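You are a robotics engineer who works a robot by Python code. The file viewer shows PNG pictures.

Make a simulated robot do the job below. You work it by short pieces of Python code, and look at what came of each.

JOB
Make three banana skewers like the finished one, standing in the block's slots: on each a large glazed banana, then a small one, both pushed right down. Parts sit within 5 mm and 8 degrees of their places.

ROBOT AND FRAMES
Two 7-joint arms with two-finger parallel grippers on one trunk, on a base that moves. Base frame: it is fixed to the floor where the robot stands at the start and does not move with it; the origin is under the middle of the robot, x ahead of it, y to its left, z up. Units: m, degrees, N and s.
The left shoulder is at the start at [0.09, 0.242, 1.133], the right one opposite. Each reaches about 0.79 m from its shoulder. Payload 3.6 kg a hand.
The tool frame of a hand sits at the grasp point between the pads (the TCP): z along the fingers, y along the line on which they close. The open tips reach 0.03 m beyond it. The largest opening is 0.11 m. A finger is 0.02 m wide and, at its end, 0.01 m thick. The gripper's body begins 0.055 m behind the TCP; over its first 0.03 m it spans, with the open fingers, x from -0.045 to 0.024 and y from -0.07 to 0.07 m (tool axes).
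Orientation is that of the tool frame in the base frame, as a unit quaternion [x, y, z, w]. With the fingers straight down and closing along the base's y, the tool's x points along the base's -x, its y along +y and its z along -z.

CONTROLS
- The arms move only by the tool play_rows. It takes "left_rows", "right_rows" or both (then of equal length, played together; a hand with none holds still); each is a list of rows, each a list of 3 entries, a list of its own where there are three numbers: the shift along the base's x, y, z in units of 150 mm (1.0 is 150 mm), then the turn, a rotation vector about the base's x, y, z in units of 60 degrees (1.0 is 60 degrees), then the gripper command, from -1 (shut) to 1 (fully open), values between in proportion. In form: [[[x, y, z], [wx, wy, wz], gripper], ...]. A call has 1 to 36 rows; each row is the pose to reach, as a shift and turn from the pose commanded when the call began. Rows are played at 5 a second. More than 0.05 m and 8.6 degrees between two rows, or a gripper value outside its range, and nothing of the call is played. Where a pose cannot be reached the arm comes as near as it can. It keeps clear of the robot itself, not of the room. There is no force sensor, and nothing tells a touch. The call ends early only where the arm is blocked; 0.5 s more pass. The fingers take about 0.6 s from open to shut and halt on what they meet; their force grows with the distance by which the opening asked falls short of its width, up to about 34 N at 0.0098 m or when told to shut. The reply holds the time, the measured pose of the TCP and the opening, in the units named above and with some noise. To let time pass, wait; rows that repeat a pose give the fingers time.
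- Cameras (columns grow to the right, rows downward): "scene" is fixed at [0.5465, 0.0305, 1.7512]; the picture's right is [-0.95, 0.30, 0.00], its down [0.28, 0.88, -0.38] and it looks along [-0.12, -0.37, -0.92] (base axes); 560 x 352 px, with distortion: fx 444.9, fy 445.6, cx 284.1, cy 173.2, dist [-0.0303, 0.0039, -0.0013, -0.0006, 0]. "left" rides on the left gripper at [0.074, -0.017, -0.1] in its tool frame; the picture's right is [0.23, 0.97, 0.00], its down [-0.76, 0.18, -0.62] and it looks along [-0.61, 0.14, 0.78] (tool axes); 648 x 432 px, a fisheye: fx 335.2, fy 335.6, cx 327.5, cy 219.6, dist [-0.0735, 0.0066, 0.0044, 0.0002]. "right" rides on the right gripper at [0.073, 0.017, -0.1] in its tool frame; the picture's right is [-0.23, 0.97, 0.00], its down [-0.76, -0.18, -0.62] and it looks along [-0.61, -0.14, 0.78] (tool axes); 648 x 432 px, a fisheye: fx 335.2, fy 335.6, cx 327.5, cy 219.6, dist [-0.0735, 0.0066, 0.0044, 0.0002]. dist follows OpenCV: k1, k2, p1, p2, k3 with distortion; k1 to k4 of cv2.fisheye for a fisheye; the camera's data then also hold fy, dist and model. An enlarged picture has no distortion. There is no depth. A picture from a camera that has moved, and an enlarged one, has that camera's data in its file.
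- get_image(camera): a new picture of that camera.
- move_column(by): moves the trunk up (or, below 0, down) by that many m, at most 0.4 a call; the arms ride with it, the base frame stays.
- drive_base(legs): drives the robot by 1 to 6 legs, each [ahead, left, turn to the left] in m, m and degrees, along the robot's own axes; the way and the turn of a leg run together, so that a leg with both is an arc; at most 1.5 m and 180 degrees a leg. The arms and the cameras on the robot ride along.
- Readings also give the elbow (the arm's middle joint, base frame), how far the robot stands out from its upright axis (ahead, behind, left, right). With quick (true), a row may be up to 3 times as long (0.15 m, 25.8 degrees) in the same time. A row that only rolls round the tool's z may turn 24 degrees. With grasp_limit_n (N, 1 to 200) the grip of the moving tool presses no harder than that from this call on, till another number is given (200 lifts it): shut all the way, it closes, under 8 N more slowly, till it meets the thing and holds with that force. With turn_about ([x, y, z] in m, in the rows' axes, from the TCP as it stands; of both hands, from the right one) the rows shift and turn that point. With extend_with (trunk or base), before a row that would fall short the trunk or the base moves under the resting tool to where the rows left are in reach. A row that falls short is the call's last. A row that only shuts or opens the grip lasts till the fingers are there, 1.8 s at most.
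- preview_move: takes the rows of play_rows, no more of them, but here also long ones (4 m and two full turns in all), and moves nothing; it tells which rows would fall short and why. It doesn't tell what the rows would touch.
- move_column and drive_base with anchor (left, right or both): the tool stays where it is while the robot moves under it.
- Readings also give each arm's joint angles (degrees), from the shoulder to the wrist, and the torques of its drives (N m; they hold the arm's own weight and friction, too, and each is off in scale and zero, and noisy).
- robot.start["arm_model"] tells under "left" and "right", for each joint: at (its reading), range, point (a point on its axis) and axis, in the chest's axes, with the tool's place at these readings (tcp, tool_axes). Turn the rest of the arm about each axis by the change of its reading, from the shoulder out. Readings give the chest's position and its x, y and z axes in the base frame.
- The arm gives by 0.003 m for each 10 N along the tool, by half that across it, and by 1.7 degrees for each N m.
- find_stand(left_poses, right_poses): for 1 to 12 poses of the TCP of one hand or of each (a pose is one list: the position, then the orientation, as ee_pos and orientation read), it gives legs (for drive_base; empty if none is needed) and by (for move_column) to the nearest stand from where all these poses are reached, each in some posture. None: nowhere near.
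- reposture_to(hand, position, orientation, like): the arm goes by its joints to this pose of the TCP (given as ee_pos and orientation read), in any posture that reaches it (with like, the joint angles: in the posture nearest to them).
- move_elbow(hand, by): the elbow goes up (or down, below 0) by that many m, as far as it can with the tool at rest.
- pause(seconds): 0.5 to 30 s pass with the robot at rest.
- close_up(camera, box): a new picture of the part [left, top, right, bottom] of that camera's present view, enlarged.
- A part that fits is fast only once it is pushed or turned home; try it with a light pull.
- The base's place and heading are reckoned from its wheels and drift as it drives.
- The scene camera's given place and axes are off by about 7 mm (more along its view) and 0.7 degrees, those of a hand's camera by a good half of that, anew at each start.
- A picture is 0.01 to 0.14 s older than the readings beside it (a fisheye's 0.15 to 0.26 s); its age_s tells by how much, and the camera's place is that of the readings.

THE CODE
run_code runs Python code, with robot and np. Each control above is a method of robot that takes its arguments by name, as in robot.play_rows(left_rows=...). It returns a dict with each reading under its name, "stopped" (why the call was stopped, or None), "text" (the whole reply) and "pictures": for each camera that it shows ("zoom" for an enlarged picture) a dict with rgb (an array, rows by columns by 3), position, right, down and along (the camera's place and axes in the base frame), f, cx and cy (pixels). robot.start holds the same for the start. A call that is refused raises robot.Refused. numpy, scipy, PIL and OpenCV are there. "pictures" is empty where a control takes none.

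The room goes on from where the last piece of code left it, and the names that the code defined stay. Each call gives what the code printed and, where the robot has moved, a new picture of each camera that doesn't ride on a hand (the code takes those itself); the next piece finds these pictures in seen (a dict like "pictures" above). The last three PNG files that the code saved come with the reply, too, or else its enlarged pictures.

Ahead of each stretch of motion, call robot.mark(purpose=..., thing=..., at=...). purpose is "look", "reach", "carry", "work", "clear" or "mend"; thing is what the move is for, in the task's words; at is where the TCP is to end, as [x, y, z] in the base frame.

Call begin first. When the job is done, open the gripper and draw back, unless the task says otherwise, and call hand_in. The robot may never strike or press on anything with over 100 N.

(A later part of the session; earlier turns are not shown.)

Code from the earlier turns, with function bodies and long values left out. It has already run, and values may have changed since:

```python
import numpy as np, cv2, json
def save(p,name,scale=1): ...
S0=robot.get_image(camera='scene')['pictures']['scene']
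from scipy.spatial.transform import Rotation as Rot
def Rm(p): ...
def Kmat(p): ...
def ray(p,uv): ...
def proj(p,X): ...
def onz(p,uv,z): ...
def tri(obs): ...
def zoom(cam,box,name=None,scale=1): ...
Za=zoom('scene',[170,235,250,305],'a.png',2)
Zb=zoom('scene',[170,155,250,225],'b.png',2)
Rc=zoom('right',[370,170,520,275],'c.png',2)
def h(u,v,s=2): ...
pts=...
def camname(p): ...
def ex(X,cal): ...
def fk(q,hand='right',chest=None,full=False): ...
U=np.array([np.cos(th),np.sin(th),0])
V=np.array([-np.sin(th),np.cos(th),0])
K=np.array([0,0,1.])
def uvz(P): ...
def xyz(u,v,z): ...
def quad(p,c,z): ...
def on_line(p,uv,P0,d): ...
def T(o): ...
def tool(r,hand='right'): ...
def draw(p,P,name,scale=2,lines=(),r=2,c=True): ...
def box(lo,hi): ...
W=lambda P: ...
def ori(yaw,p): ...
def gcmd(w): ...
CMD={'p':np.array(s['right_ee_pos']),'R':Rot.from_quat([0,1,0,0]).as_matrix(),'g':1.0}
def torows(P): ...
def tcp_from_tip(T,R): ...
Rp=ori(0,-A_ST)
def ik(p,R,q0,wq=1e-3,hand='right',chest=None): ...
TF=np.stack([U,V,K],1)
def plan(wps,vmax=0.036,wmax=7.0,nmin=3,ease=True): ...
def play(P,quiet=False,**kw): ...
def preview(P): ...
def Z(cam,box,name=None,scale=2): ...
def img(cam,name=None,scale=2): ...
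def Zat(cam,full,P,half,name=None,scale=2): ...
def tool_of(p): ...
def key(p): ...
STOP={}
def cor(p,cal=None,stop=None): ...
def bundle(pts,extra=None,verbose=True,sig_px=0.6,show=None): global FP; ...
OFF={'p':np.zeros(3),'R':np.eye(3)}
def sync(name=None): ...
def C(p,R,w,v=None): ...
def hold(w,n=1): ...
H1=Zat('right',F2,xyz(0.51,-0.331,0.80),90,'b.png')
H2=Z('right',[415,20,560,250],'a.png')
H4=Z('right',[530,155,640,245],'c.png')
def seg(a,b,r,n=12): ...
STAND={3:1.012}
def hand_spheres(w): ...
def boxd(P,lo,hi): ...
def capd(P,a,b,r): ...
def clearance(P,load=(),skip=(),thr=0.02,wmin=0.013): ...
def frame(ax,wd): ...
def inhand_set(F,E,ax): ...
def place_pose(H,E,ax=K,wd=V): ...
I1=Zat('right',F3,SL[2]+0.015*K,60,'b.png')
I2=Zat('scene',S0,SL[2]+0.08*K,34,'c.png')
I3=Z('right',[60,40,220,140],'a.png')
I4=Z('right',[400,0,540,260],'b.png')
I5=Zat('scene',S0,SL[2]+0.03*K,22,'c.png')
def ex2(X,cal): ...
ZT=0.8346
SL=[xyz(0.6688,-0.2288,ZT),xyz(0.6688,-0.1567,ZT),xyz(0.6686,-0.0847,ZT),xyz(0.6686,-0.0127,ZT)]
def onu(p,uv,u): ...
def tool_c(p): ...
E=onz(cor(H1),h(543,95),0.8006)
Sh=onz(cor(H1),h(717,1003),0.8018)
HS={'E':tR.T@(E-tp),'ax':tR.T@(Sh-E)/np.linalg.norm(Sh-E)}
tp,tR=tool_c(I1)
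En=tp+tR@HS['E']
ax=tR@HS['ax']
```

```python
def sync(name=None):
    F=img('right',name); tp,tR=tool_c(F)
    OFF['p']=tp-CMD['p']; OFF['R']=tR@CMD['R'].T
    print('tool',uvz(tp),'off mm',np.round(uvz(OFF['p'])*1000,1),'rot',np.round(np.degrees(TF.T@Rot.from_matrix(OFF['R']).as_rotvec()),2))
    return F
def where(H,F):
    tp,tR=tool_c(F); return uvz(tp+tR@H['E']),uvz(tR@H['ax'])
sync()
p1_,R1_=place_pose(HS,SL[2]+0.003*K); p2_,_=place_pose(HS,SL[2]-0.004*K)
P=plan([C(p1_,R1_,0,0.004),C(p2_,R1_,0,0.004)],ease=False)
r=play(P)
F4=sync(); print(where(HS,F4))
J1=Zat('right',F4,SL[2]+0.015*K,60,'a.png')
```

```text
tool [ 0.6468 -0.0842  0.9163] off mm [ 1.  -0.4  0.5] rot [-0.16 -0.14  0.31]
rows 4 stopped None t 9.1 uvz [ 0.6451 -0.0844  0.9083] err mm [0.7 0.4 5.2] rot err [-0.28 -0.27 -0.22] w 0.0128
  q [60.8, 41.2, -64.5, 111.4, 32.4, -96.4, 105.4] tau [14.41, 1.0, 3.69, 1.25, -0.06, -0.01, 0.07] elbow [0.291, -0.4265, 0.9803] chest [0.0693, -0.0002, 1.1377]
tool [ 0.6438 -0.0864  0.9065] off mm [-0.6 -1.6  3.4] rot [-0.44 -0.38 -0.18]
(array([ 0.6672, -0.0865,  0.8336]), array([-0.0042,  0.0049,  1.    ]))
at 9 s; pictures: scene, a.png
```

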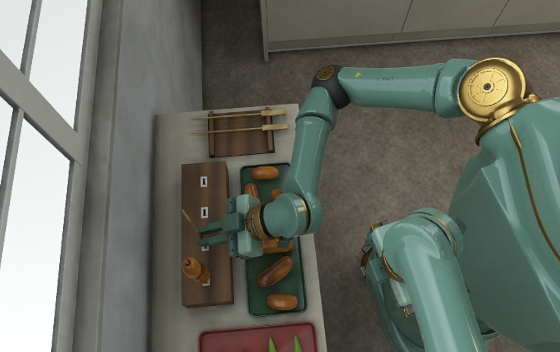

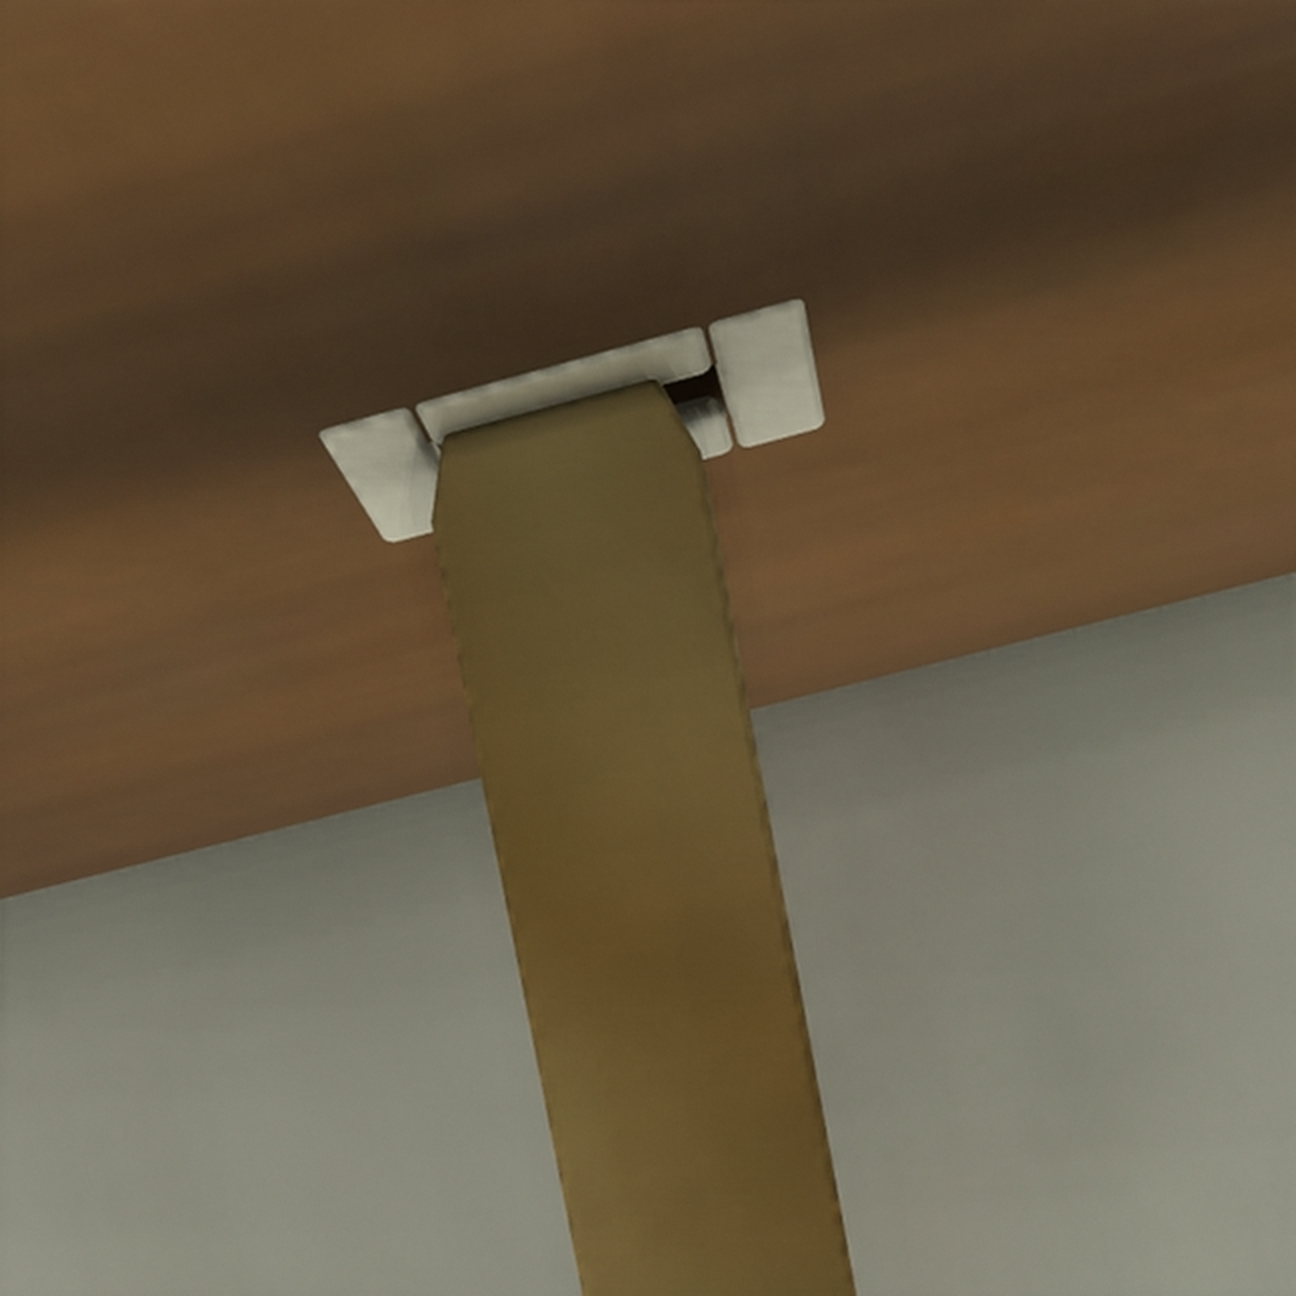

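```python
print('corners',quad(J1,[(317,431),(803,298),(826,427),(388,544)],ZT))
print('end corners on top',quad(J1,[(445,435),(658,380)],ZT))
print('inner near edge',quad(J1,[(667,388),(705,377)],ZT))
J2=Zat('scene',S0,SL[2]+0.08*K,34,'a.png')
F5=sync(); print(where(HS,F5))
tp,tR=tool_c(I1); a=tR.T@ray(cor(I1),h(663,584)); tp,tR=tool_c(J1); b=tR.T@ray(cor(J1),h(551.5,407.5)); tp,tR=tool_c(H1); c=tR.T@ray(cor(H1),h(543,95)); print(a,b,c)
```

```text
corners [[ 0.6605 -0.0974  0.8346]
 [ 0.6606 -0.0731  0.8346]
 [ 0.6753 -0.0731  0.8346]
 [ 0.6754 -0.0974  0.8346]]
end corners on top [[ 0.6646 -0.0918  0.8346]
 [ 0.6649 -0.0808  0.8346]]
inner near edge [[ 0.666  -0.0805  0.8346]
 [ 0.6659 -0.0785  0.8346]]
tool [ 0.6438 -0.0864  0.9065] off mm [-0.6 -1.6  3.4] rot [-0.44 -0.38 -0.18]
(array([ 0.6672, -0.0865,  0.8336]), array([-0.0042,  0.0049,  1.    ]))
[-0.112  -0.0777  0.9907] [-0.113  -0.077   0.9906] [-0.1115 -0.0771  0.9908]
at 9 s; pictures: a.png
```

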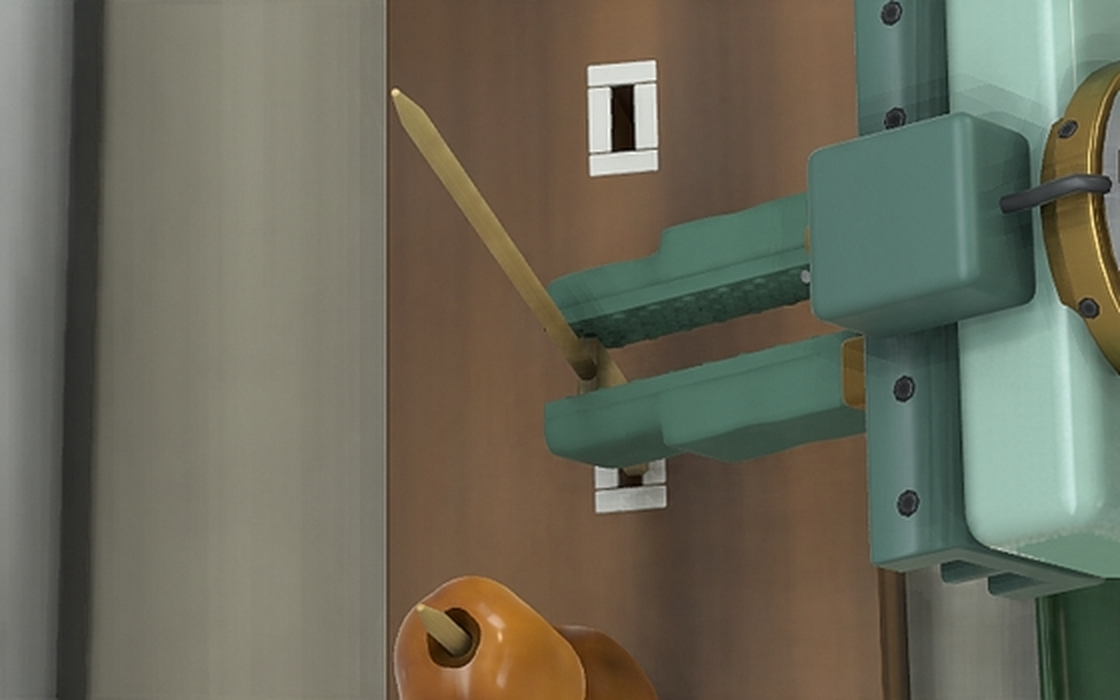

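```python
def rel(ds,w=0,R=None):
    return [(CMD['p']+xyz(*d)/1000,CMD['R'].copy() if R is None else R,gcmd(w)) for d in ds]
robot.mark(purpose='mend',thing='skewer stick',at=(p2_).tolist())
r=play(rel([(0.8,0.6,3.5),(1.8,1.2,3.5),(1.8,1.2,1.5),(1.8,1.2,0)]))
F4=sync(); print(where(HS,F4))
J1=Zat('right',F4,SL[2]+0.015*K,60,'a.png')
```

```text
rows 4 stopped None t 10.2 uvz [ 0.6476 -0.0834  0.9043] err mm [1.4 0.2 1.2] rot err [-0.36  0.08 -0.39] w 0.0128
  q [60.8, 40.8, -64.6, 110.6, 32.2, -95.9, 105.1] tau [17.72, 1.71, 5.45, 2.4, -1.03, -0.17, -0.08] elbow [0.2907, -0.4252, 0.9796] chest [0.0716, -0.0004, 1.1371]
tool [ 0.6462 -0.0854  0.9044] off mm [-0.  -1.8  1.3] rot [-0.51 -0.09 -0.29]
(array([ 0.6693, -0.0857,  0.8314]), array([0.0009, 0.0062, 1.    ]))
at 10 s; pictures: scene, a.png
```

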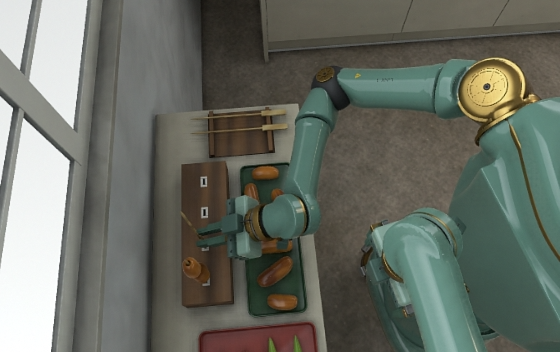

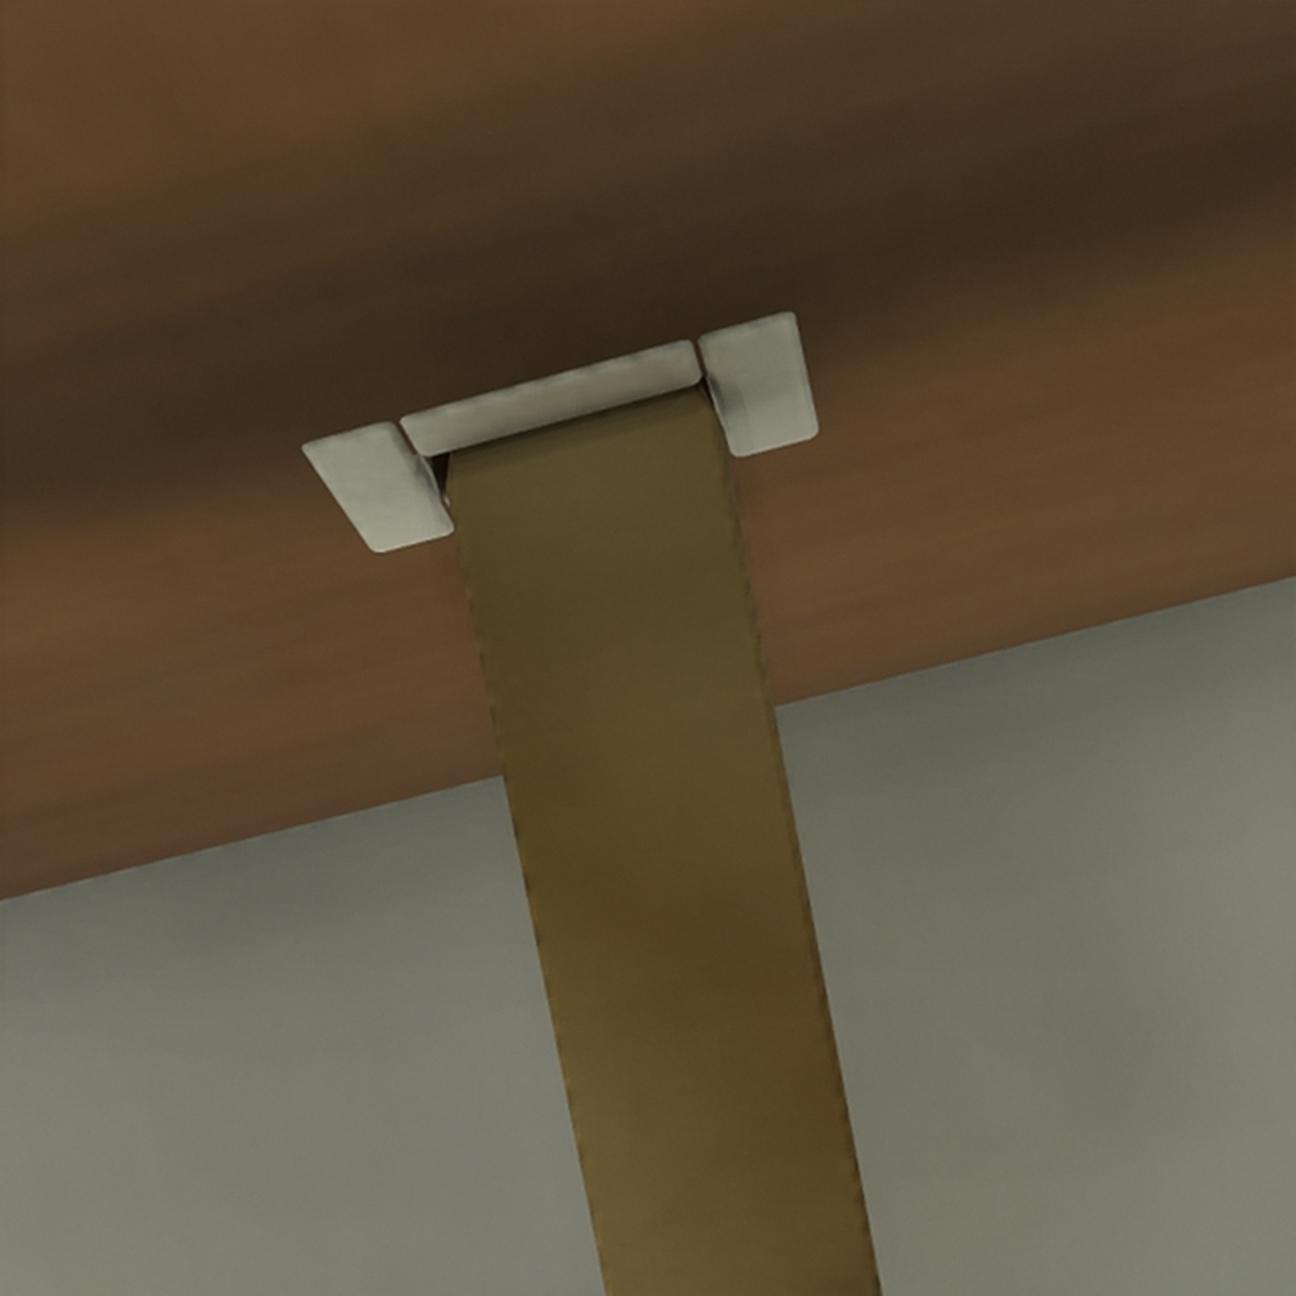

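```python
robot.mark(purpose='carry',thing='skewer stick',at=(p2_-0.035*K).tolist())
pe,Re=place_pose(HS,xyz(0.6690,-0.0853,0.7950))
P=plan([C(pe,Re,0,0.008)])
r=play(P)
F4=sync('b.png'); print(where(HS,F4))
J1=Zat('right',F4,SL[2]+0.015*K,70,'a.png')
```

```text
rows 7 stopped None t 12.2 uvz [ 0.6461 -0.0833  0.8682] err mm [0.2 0.6 1.5] rot err [ 0.06  0.01 -0.  ] w 0.0128
  q [58.9, 41.1, -68.0, 107.5, 26.2, -89.3, 106.5] tau [18.02, 0.67, 4.97, 2.87, -0.98, -0.08, 0.03] elbow [0.2838, -0.4247, 0.9703] chest [0.0708, 0.0005, 1.1362]
tool [ 0.6462 -0.0852  0.8674] off mm [ 0.3 -1.3  0.7] rot [-0.04 -0.02  0.08]
(array([ 0.6692, -0.084 ,  0.7944]), array([ 0.0013, -0.0083,  1.    ]))
at 12 s; pictures: scene, b.png, a.png
```

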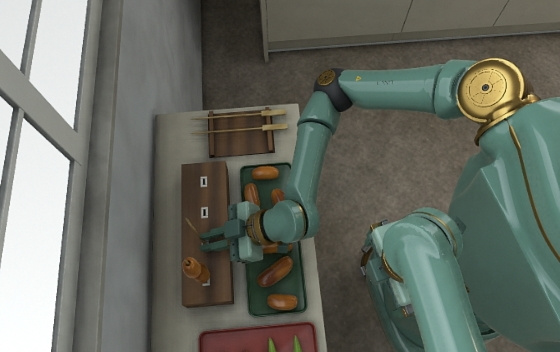

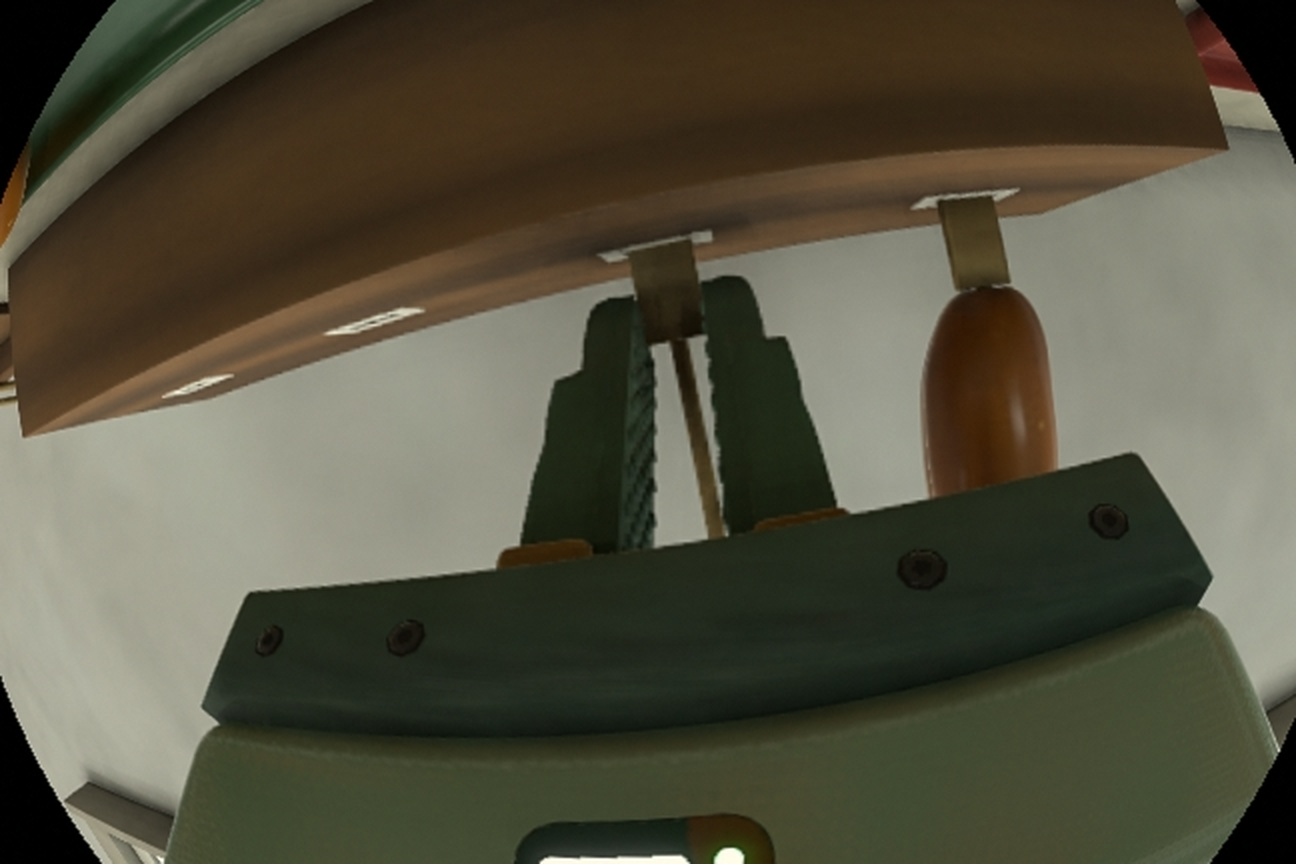

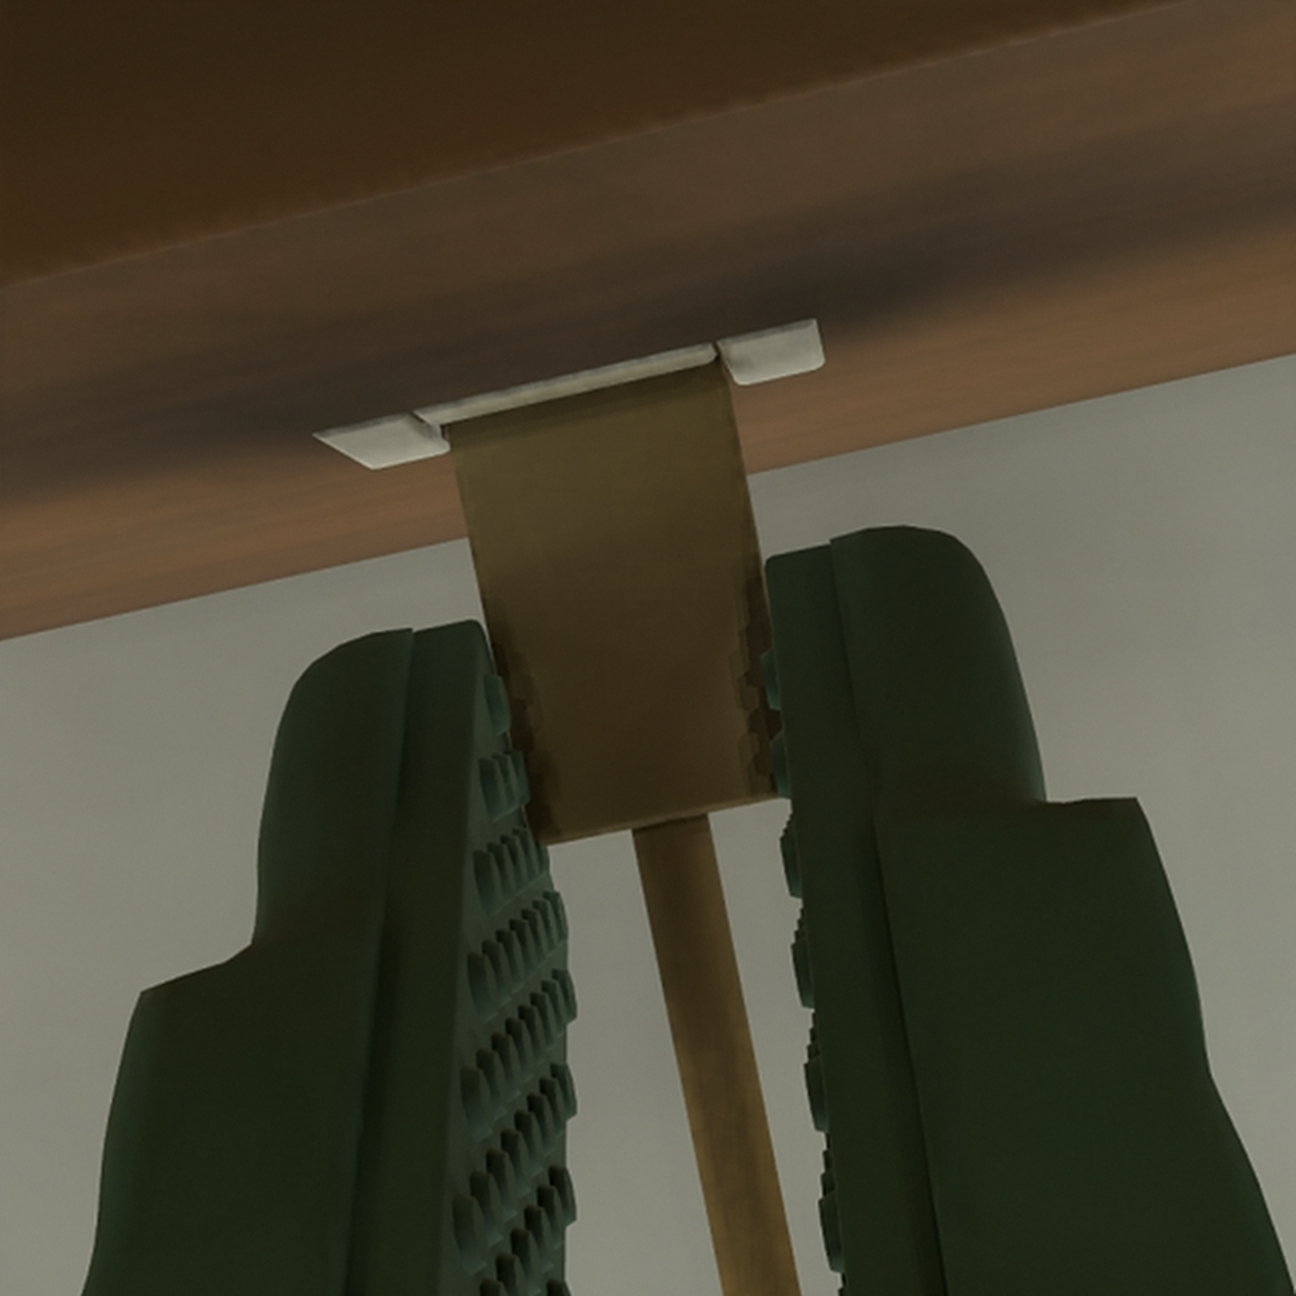

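```python
J3=Z('right',[440,75,540,175],'a.png')
print('mine',uvz(onu(J1,h(662,816),0.667)),uvz(onu(J1,h(585,393),0.6662)))
```

```text
mine [ 0.667  -0.0848  0.8558] [ 0.6662 -0.0844  0.835 ]
at 12 s; pictures: a.png
```

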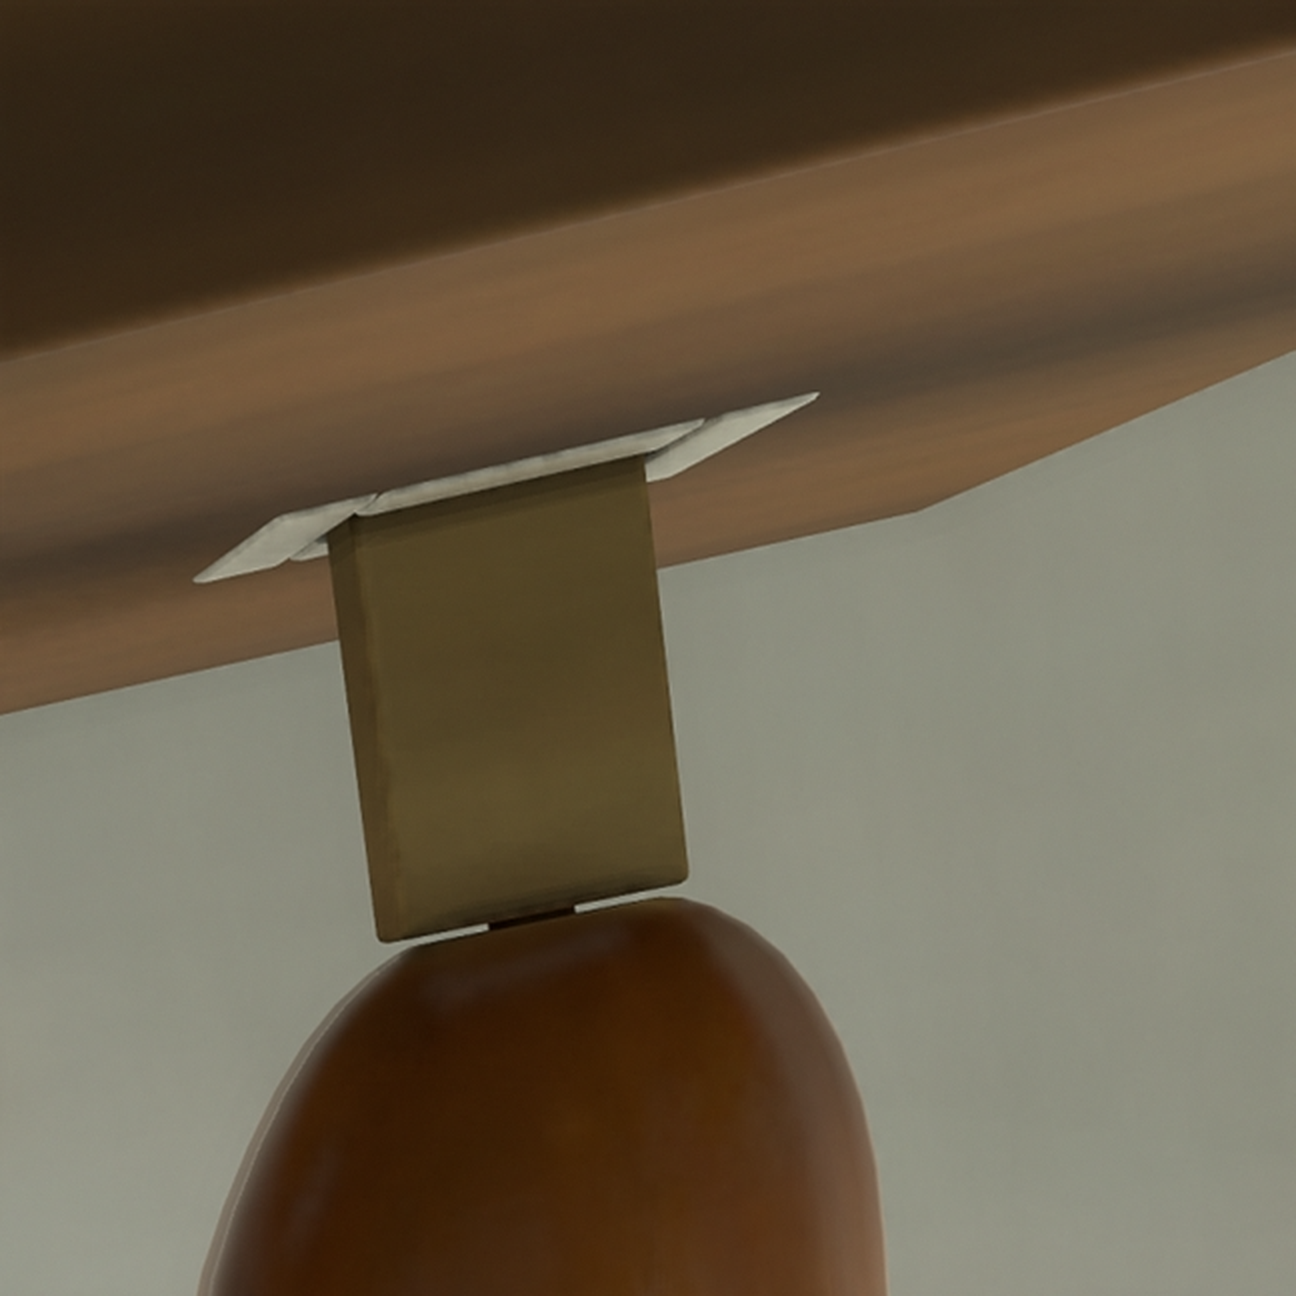

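```python
print('finished',uvz(onu(J3,h(543,912),0.667)),uvz(onu(J3,h(505,483),0.6662)))
STAND[2]=None
tp,tR=tool_c(F4)
OFF['p']=xyz(0.0008,-0.0018,0.0003); OFF['R']=np.eye(3)
TpB=xyz(0.5272,-0.3713,0.7953)
robot.mark(purpose='clear',thing='skewer stick',at=(tp+xyz(-0.04,0,0.02)).tolist())
r=play(hold(0.032,1))
wps=[C(tp+xyz(-0.035,-0.002,0.018),tR,0.032,0.02),C(xyz(0.575,-0.23,0.915),ori(0,16),0.032),C(tcp_from_tip(TpB,Rp)-0.05*Rp[:,2]+0.01*V,ori(0,-27),0.030),C(tcp_from_tip(TpB,Rp)-0.022*Rp[:,2],Rp,0.030,0.02)]
P=plan(wps); clearance(P); preview(P)
```

```text
finished [ 0.667  -0.0132  0.8562] [ 0.6662 -0.0127  0.8353]
rows 1 stopped None t 12.7 uvz [ 0.6475 -0.0825  0.8675] err mm [1.7 1.4 0.8] rot err [0.1  0.07 0.16] w 0.0317
  q [59.0, 41.0, -67.9, 107.5, 26.3, -89.4, 106.4] tau [18.09, 1.72, 5.59, 2.5, -1.08, -0.16, -0.07] elbow [0.2835, -0.4261, 0.9706] chest [0.0709, 0.0006, 1.1362]
clear: 20 {('finger', 'block'): (0.0116, 0), ('cam', 'L2'): (0.0176, 0), ('finger', 'stick3'): (0.0107, 0)}
preview: 20 every row is in reach
at 13 s; pictures: scene
```

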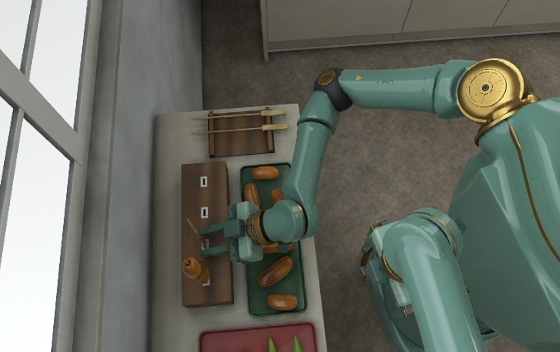

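```python
robot.mark(purpose='reach',thing='skewer stick',at=tcp_from_tip(TpB,Rp).tolist())
r=play(P)
F5=sync('a.png')
K1=Zat('right',F5,xyz(0.51,-0.371,0.80),90,'b.png')
K2=Zat('scene',S0,SL[2]+0.1*K,34,'c.png')
```

```text
rows 20 stopped None t 17.3 uvz [ 0.5534 -0.3692  0.8395] err mm [ 1.   0.3 -0.5] rot err [0.15 0.21 0.05] w 0.0304
  q [73.5, 56.7, -67.7, 61.4, 142.5, -143.6, 72.9] tau [18.07, 3.78, 4.74, 0.75, 0.19, -0.13, -0.09] elbow [0.2691, -0.4877, 1.0518] chest [0.0708, 0.0004, 1.1367]
tool [ 0.5546 -0.3716  0.8401] off mm [ 2.2 -2.1  0.1] rot [-0.01  0.01  0.14]
at 17 s; pictures: scene, a.png, b.png, c.png
```

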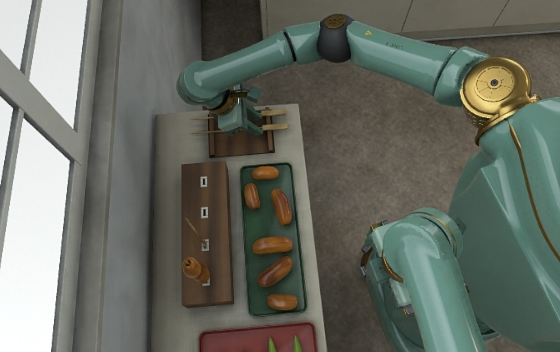

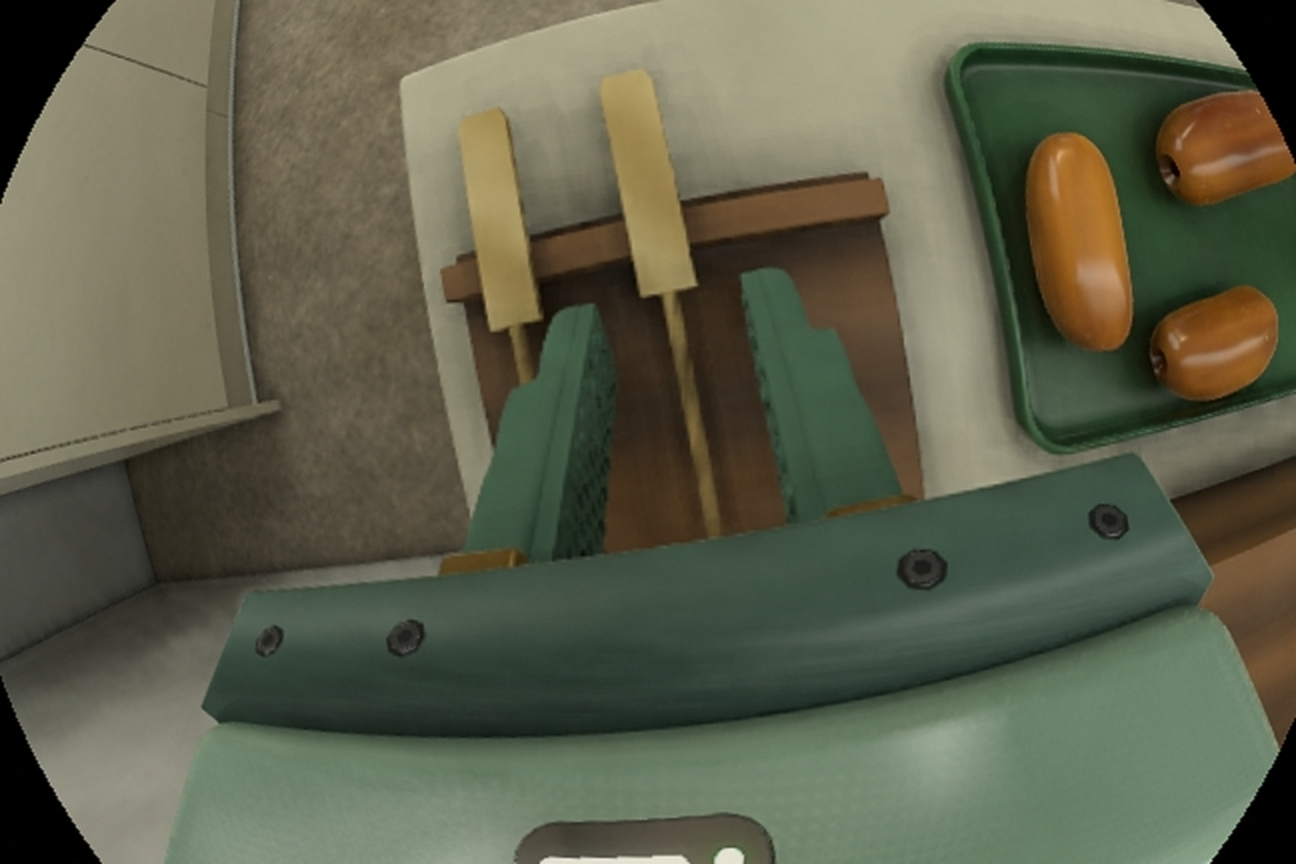

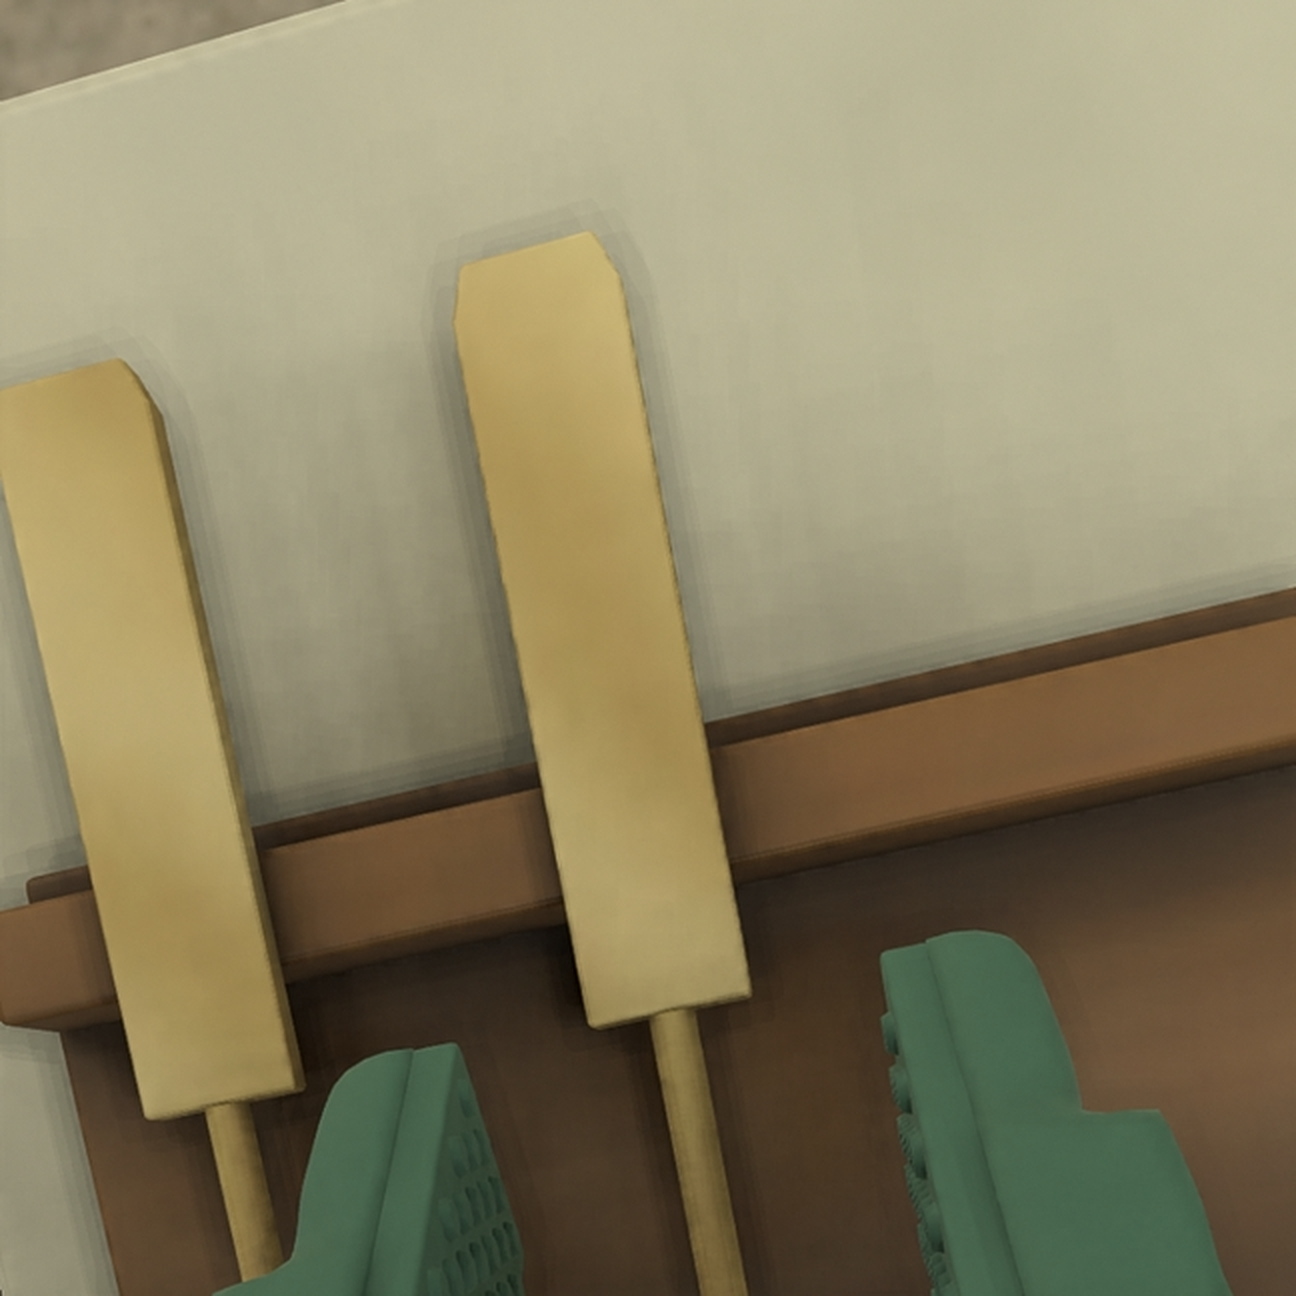

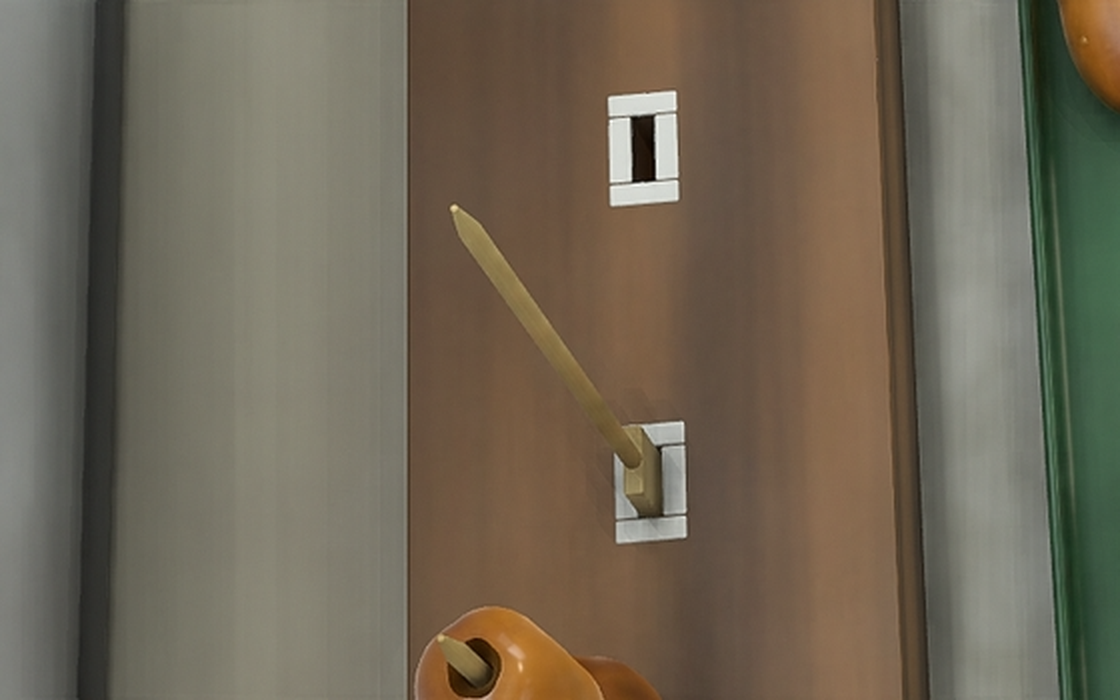

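```python
print('B',quad(K1,[(525,248)],0.8006),quad(K1,[(668,1003)],0.8018),'A',quad(K1,[(143,1110),(292,1081)],0.8018))
print('tip3',uvz(onz(cor(K2),h(454,208),1.030)))
sync()
OFF['p']=0.5*(OFF['p']+xyz(0.0007,-0.0019,0.0003))
g=C(tcp_from_tip(TpB,Rp),Rp,0.030,0.012)
P=plan([g]); P+=[(g[0],g[1],-1.0)]
r=play(P)
```

```text
B [ 0.4703 -0.3731  0.8006] [ 0.5304 -0.3729  0.8018] A [[ 0.5302 -0.4193  0.8018]
 [ 0.5304 -0.4058  0.8018]]
tip3 [ 0.6695 -0.0832  1.03  ]
tool [ 0.5546 -0.3716  0.8401] off mm [ 2.2 -2.1  0.1] rot [-0.01  0.01  0.14]
rows 5 stopped None t 19.0 uvz [ 0.5415 -0.3688  0.8207] err mm [ 0.8  0.5 -0.4] rot err [0.05 0.11 0.21] w 0.0129
  q [69.5, 57.9, -66.1, 64.3, 139.0, -139.2, 70.6] tau [18.07, 4.64, 4.45, 0.24, 0.28, -0.24, -0.06] elbow [0.2556, -0.4921, 1.0446] chest [0.0708, 0.0004, 1.1367]
at 19 s; pictures: scene
```

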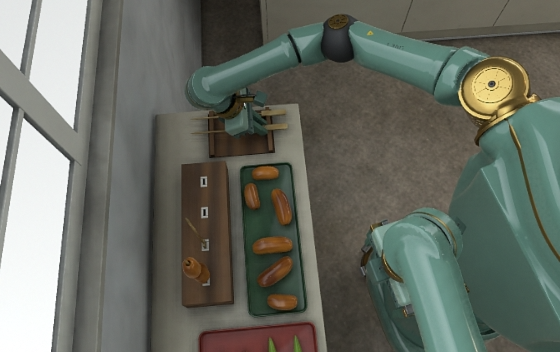

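```python
F6=sync()
H1b=Zat('right',F6,xyz(0.51,-0.371,0.80),90,'b.png')
```

```text
tool [ 0.5424 -0.372   0.8217] off mm [ 1.7 -2.7  0.6] rot [-0.11  0.07  0.57]
at 19 s; pictures: b.png
```

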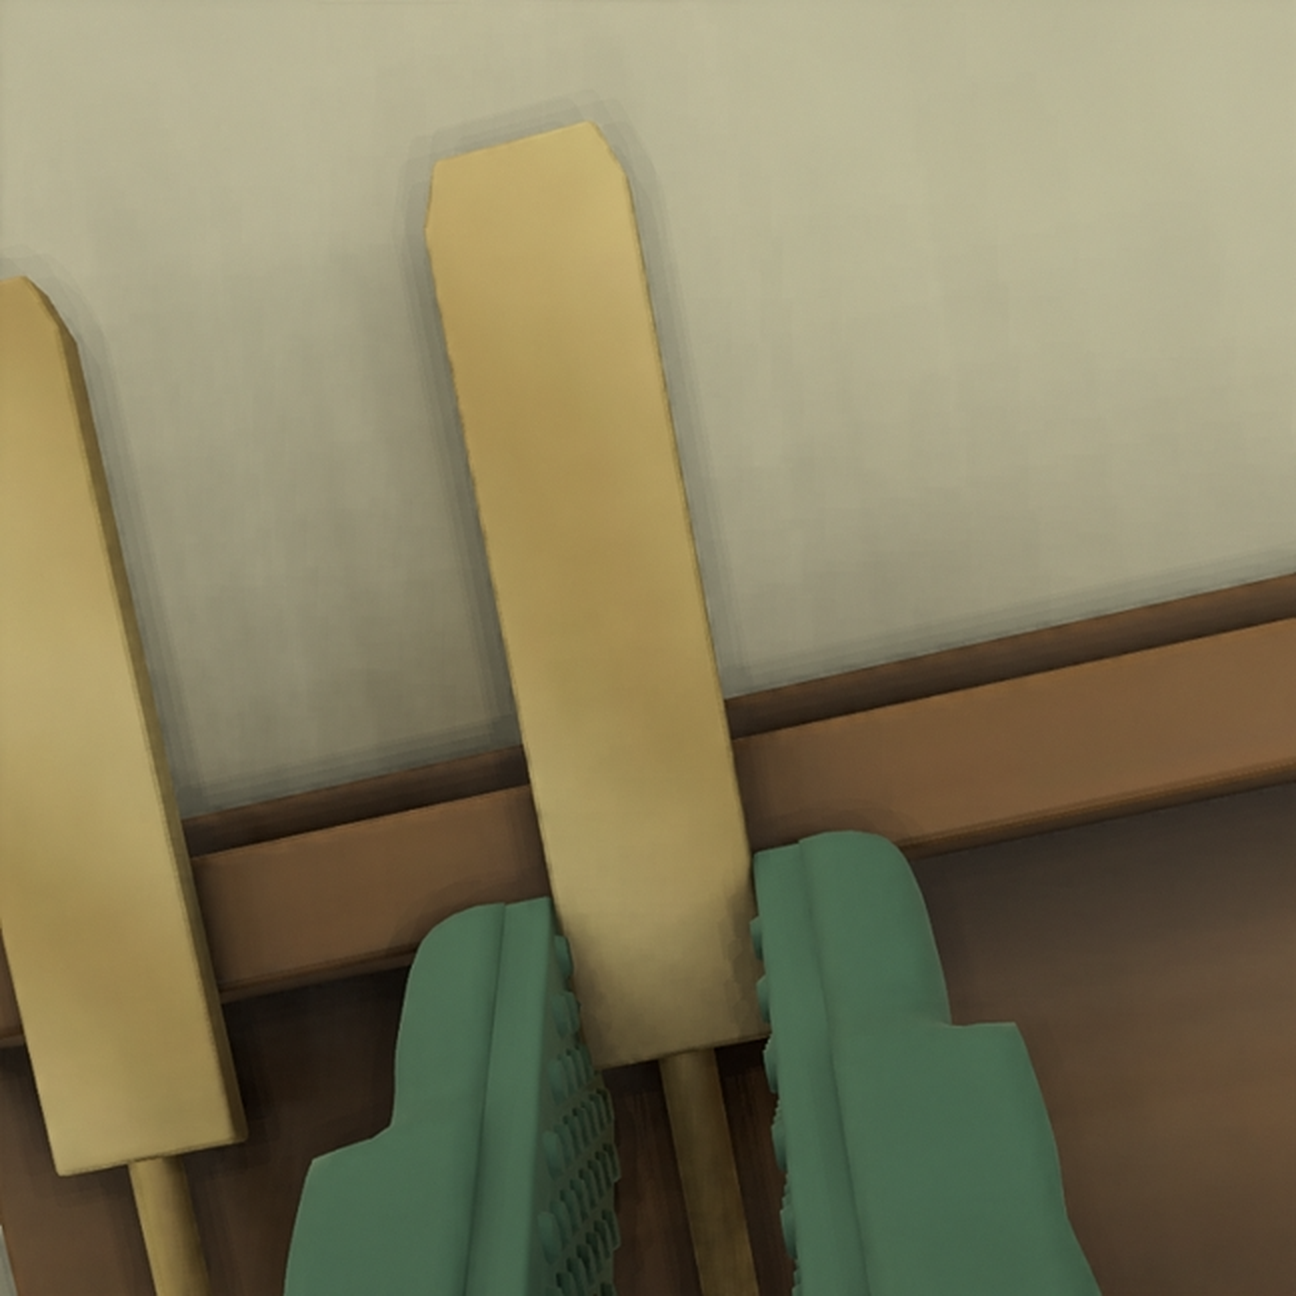

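```python
def stick_in_hand(Hp,e_uv,s_uv):
    q=cor(Hp); E=onz(q,h(*e_uv),0.8006); Sh=onz(q,h(*s_uv),0.8018); L=np.linalg.norm((Sh-E)[:2]); print('len',L,uvz(E),uvz(Sh))
    E[2]=Sh[2]=0.7998; tp,tR=tool_c(Hp)
    return {'E':tR.T@(E-tp),'ax':tR.T@(Sh-E)/np.linalg.norm(Sh-E)}
print(HS)
HS=stick_in_hand(H1b,(513,141),(686,1046)); print(HS)
load=seg(HS['E']+0.004*HS['ax'],HS['E']+0.234*HS['ax'],0.003,24)
def carry_stick(F,k):
    tp,tR=tool_c(F)
    w0=C(tp+xyz(0,0.003,0.035),ori(0,-26),0,0.025)
    OFF['p']=xyz(0.0004,-0.0013,0.0007); OFF['R']=Rot.from_rotvec(np.radians(xyz(-0.2,-0.05,0))).as_matrix()
    ph,Rh=place_pose(HS,SL[k]+0.005*K)
    vm=0.55*(tp@V)+0.45*(ph@V)
    P=plan([w0,C(xyz(0.59,vm,0.92),ori(0,14),0),C(ph+xyz(-0.005,-0.010,0.022),ori(0,54),0),C(ph+0.008*K,Rh,0,0.015),C(ph,Rh,0,0.006)])
    return P,ph
P,ph=carry_stick(F6,1); clearance(P,load); preview(P)
robot.mark(purpose='carry',thing='skewer stick',at=(ph-0.045*K).tolist())
r=play(P)
```

```text
{'E': array([0.0518, 0.0002, 0.0564]), 'ax': array([-0.8674,  0.004 , -0.4976])}
len 0.061471717174531135 [ 0.47   -0.3724  0.8006] [ 0.5315 -0.3717  0.8018]
{'E': array([0.0516, 0.0002, 0.0552]), 'ax': array([-0.8655,  0.0038, -0.5009])}
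clear: 17 {('finger', 'table'): (0.0172, 0), ('load', 'rail'): (0.0036, 0), ('finger', 'rail'): (0.0057, 0), ('load', 'block'): (0.006, 16)}
preview: 17 every row is in reach
rows 17 stopped None t 22.8 uvz [ 0.649  -0.1559  0.9132] err mm [ 2.5 -0.   1.9] rot err [0.14 0.22 0.17] w 0.0129
  q [54.1, 52.3, -55.4, 115.8, 33.2, -86.6, 97.3] tau [15.4, 3.57, 5.64, 2.37, -0.88, -0.08, -0.12] elbow [0.2455, -0.4732, 0.9883] chest [0.0711, 0.0005, 1.1357]
at 23 s; pictures: scene
```

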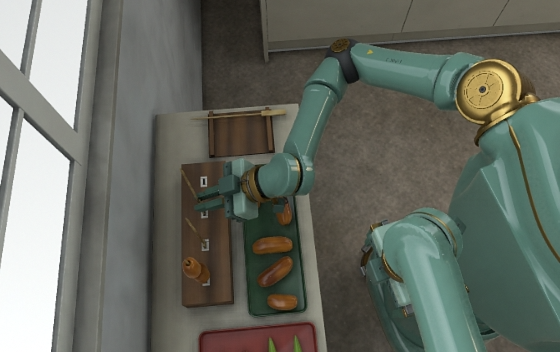

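```python
F7=sync(); print(where(HS,F7),uvz(SL[1]))
I1b=Zat('right',F7,SL[1]+0.015*K,60,'a.png')
I2b=Zat('scene',S0,SL[1]+0.09*K,34,'b.png')
```

```text
tool [ 0.6479 -0.1562  0.9125] off mm [ 1.4 -0.4  1.2] rot [-0.08  0.15 -0.1 ]
(array([ 0.6695, -0.1557,  0.84  ]), array([ 0.0036, -0.0021,  1.    ])) [ 0.6688 -0.1567  0.8346]
at 23 s; pictures: a.png, b.png
```

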